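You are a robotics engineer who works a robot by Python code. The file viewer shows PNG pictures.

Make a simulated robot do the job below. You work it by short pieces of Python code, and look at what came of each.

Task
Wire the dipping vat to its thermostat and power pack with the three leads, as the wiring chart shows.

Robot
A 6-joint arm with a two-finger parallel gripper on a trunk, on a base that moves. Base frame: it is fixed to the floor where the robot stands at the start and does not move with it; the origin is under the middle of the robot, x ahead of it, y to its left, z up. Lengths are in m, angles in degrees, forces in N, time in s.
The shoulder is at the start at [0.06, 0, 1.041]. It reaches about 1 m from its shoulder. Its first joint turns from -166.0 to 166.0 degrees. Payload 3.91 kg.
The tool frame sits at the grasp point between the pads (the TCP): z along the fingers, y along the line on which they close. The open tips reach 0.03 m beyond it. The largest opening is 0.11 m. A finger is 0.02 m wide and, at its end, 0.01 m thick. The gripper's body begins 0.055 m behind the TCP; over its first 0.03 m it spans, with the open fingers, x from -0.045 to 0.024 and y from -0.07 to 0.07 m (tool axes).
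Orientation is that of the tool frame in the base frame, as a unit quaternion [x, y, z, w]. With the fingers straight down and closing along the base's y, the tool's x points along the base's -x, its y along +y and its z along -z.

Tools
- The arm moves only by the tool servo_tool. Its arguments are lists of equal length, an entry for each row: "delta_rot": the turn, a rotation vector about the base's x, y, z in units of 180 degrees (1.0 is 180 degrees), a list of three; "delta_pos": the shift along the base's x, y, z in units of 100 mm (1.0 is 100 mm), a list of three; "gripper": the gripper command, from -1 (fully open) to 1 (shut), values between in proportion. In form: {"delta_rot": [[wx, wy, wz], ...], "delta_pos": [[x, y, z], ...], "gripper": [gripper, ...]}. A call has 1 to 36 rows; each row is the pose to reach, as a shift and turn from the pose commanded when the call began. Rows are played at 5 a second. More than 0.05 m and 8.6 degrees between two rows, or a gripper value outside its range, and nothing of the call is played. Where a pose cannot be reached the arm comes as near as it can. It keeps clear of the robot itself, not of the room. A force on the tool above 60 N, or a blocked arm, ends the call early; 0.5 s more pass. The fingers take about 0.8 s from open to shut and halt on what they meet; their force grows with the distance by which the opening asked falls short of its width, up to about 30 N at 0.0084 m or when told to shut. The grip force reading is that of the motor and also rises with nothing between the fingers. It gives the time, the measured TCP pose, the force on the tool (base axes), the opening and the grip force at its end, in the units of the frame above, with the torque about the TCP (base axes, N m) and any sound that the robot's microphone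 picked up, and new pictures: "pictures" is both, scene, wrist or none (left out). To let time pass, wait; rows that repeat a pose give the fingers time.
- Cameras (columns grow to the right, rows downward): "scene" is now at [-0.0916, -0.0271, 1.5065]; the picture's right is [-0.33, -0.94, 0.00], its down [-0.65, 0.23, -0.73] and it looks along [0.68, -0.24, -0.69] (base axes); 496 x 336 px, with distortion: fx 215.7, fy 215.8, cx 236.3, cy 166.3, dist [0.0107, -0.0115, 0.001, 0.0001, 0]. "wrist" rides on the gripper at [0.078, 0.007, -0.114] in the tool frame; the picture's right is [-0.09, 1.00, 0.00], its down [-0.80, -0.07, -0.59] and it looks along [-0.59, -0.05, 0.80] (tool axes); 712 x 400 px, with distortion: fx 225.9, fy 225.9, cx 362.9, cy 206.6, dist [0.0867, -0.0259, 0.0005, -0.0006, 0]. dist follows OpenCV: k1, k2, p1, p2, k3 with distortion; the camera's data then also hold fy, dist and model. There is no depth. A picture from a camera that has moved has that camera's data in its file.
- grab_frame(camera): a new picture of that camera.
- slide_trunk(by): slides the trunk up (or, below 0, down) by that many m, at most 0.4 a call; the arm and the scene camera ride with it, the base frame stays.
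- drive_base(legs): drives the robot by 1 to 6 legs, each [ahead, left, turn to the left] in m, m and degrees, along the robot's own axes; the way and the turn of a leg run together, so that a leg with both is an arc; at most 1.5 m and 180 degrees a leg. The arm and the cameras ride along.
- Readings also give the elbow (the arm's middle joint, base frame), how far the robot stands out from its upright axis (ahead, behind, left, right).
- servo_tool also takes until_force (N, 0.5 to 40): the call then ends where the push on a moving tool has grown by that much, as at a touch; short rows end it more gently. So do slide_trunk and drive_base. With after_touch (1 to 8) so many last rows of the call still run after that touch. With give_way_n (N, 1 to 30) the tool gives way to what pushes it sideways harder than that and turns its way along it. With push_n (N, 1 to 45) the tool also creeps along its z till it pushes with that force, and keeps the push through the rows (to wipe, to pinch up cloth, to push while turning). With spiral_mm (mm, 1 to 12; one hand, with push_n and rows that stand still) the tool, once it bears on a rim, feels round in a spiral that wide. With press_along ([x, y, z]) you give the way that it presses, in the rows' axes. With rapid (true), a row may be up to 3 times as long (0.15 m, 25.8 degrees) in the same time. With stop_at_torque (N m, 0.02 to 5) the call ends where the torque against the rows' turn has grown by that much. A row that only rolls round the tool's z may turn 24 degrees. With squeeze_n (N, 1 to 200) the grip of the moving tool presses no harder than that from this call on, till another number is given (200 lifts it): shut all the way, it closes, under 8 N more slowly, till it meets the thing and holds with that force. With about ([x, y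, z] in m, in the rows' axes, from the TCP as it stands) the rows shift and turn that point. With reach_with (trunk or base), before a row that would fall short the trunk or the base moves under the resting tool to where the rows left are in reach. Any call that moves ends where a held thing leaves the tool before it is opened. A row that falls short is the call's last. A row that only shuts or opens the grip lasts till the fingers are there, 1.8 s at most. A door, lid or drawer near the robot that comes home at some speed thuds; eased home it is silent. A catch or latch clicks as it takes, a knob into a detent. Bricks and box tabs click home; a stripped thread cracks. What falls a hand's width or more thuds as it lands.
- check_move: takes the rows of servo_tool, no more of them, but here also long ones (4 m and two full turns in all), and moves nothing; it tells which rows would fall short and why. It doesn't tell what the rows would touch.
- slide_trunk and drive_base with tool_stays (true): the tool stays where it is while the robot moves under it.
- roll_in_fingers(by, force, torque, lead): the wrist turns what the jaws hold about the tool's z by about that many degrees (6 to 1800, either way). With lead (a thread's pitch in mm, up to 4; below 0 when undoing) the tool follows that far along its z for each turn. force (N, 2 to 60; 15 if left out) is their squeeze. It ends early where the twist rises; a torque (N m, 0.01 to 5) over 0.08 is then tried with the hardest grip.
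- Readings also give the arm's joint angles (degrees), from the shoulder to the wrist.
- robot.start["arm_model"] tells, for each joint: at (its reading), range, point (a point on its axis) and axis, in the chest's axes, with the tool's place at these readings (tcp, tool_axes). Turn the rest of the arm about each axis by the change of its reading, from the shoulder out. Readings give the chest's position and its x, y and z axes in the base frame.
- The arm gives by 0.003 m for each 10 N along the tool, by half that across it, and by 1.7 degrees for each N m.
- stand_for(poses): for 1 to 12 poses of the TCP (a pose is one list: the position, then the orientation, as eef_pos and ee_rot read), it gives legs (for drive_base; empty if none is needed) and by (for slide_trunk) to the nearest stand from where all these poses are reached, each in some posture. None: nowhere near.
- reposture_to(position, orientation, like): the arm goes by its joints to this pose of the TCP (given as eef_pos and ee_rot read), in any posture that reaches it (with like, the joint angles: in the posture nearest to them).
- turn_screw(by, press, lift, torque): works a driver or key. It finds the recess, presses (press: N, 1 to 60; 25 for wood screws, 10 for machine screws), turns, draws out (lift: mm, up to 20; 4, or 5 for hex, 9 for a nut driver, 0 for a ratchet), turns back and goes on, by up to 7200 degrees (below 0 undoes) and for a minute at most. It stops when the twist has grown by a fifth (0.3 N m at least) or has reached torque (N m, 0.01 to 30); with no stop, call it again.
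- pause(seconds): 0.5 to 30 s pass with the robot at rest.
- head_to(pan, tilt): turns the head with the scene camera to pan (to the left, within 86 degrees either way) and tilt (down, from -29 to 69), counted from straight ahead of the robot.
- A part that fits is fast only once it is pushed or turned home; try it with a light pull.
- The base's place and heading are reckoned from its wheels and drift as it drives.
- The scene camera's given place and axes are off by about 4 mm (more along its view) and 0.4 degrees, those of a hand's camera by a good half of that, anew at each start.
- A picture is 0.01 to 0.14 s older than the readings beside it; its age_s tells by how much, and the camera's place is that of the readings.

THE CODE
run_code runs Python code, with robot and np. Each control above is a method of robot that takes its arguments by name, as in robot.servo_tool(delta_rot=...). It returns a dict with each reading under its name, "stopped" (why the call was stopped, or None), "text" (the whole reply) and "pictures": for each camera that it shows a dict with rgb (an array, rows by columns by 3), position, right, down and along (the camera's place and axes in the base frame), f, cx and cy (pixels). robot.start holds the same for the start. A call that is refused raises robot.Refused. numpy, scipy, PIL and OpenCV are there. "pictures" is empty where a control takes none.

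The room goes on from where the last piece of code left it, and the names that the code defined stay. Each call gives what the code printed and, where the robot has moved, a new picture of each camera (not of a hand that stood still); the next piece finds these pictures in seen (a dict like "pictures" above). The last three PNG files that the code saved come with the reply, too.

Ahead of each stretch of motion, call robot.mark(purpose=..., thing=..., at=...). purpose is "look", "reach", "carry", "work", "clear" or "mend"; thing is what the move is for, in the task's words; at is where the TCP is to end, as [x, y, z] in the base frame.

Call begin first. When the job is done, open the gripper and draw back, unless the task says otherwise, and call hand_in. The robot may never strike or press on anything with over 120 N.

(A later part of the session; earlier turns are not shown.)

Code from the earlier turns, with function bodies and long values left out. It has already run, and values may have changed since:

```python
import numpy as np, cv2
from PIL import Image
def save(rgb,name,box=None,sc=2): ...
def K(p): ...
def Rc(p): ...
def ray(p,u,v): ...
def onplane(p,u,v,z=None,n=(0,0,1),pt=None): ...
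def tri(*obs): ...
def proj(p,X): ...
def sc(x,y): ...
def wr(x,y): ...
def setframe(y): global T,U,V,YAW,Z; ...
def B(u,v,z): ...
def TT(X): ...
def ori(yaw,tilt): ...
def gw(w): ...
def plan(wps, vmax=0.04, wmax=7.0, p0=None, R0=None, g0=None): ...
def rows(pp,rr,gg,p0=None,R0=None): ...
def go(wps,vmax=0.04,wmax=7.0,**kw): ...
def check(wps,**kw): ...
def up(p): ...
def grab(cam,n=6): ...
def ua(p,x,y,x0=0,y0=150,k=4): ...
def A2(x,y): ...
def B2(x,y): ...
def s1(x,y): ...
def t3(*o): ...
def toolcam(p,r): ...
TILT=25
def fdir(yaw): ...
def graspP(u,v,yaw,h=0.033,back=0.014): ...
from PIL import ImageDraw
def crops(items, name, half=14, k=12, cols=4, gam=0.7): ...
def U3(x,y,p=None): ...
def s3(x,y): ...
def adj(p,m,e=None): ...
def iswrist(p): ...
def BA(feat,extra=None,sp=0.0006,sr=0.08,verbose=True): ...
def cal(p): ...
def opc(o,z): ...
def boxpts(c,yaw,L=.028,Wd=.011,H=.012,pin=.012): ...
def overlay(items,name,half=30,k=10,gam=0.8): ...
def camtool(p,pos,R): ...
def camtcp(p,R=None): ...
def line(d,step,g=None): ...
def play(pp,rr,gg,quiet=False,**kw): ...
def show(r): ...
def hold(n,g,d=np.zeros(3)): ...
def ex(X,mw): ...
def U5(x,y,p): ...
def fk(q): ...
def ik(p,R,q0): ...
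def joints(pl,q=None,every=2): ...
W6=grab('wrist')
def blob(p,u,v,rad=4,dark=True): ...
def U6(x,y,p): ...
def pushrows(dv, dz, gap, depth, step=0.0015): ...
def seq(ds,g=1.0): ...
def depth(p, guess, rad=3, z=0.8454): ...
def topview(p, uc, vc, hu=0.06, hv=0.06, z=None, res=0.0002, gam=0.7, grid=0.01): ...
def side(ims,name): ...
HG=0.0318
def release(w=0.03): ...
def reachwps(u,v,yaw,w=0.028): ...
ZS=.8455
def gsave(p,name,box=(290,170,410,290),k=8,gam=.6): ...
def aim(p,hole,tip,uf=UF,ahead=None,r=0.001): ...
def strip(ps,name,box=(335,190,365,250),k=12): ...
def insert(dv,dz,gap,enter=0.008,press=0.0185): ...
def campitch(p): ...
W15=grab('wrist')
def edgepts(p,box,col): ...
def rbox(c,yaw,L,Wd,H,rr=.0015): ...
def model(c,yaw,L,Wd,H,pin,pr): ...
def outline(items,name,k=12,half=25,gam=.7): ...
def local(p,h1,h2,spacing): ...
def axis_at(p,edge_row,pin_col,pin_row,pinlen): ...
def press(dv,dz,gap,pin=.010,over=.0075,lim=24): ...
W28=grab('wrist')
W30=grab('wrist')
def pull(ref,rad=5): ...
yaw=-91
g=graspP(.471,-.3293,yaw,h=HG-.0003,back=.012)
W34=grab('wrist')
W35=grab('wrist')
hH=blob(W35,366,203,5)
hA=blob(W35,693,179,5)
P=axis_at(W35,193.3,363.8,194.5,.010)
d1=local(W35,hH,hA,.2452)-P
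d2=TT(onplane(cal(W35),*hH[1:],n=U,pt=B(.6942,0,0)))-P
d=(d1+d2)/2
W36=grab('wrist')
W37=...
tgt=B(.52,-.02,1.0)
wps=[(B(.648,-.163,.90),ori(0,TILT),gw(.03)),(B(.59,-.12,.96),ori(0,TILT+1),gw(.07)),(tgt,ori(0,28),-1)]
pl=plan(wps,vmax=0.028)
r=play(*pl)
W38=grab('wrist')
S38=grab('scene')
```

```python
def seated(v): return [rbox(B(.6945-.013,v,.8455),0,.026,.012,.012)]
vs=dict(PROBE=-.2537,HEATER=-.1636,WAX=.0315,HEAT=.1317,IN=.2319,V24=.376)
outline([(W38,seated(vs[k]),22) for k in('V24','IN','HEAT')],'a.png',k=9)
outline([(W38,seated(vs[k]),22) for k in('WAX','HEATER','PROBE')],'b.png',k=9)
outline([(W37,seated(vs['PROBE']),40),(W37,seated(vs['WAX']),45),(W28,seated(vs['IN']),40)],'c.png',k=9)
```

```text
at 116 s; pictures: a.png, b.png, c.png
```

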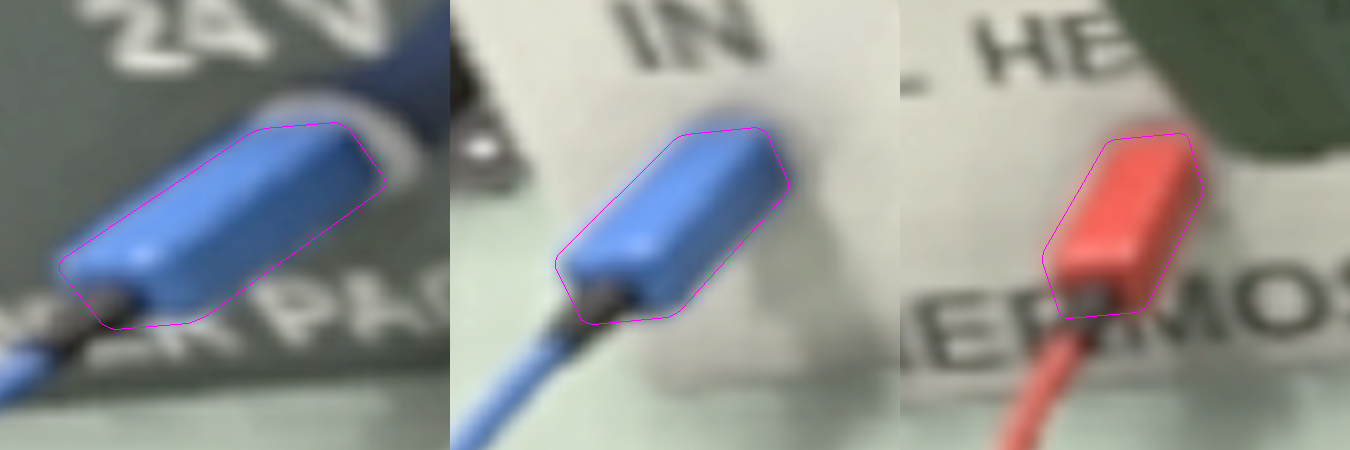

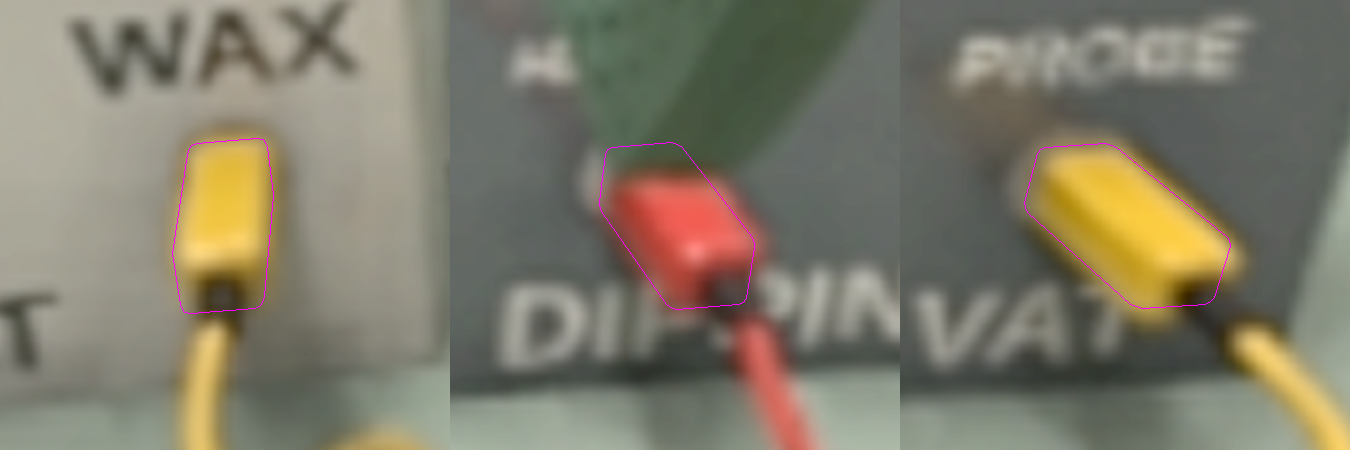

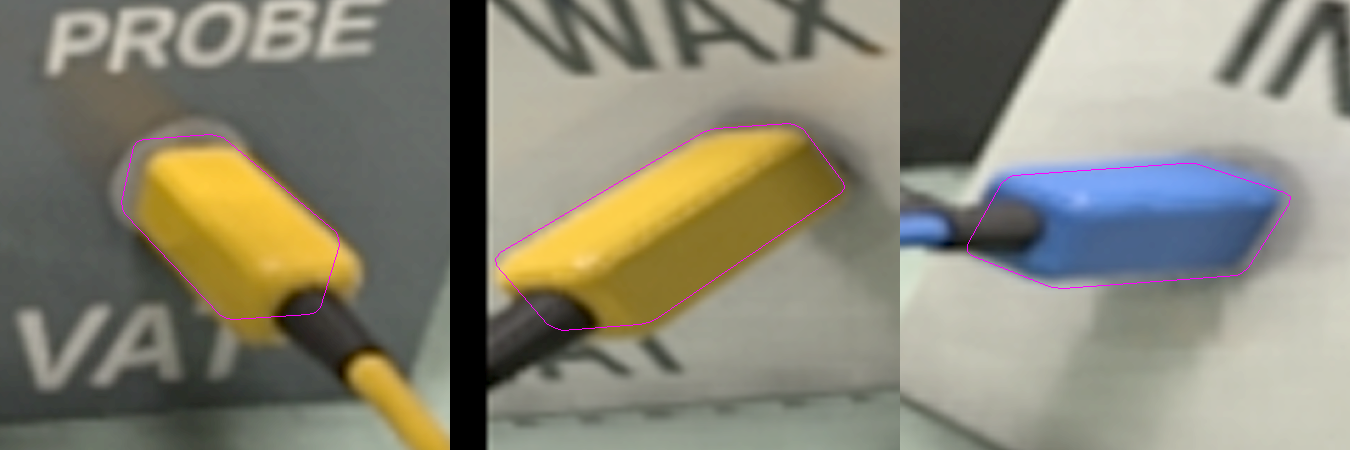

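```python
an=np.linspace(0,2*np.pi,40,endpoint=False)
def ring(v,z=.8455,u=.6945,r_=.0087): return np.array([B(u,v+r_*np.cos(a),z+r_*np.sin(a)) for a in an])
def both(v,z,u,gap=0): return [rbox(B(u-.013-gap,v,z),0,.026,.012,.012),ring(v,z,u)]
# register W37 to the vat panel by matching its lettering with W14 (same panel, PROBE ring and HEATER hole known there)
def faceview(p,u,vc,zc,hv=.075,hz=.035,res=.0002):
    vs_=vc+hv-np.arange(int(2*hv/res))*res;zs=zc+hz-np.arange(int(2*hz/res))*res;zz,vv=np.meshgrid(zs,vs_,indexing='ij')
    X=np.stack([np.full_like(zz,u),vv,zz],-1).reshape(-1,3)@T.T;uv=proj(cal(p),X).astype('f4')
    im=cv2.remap(p['rgb'],uv[:,0].reshape(zz.shape),uv[:,1].reshape(zz.shape),cv2.INTER_CUBIC).astype(float);return (255*np.clip(im/np.percentile(im,99.5),0,1)**.7).astype(np.uint8)
ims=[]
for p in(W6,W35,W37,W38):
    im=Image.fromarray(faceview(p,.6942,-.21,.845));d=ImageDraw.Draw(im)
    for v in(-.2537,-.1636):
        x=(-.21+.075-v)/.0002;y=(.845+.035-.8452)/.0002;d.ellipse([x-44,y-44,x+44,y+44],outline=(255,0,255));d.rectangle([x-30,y-30,x+30,y+30],outline=(0,255,255))
    ims.append(np.array(im))
Image.fromarray(np.vstack([np.hstack(ims[:2]),np.hstack(ims[2:])])).save('a.png')
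```

```text
at 116 s; pictures: a.png
```

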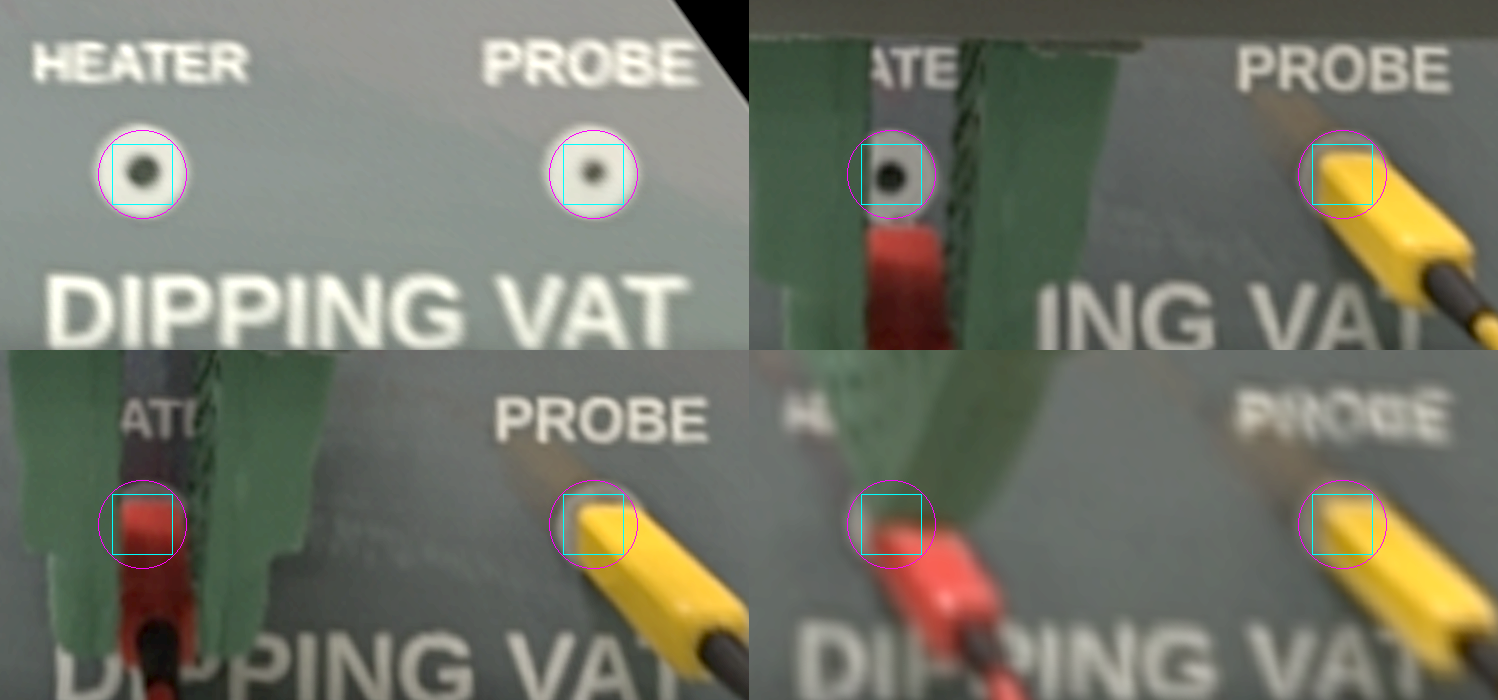

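Request:
hand_in()

```text
Handed in.
```

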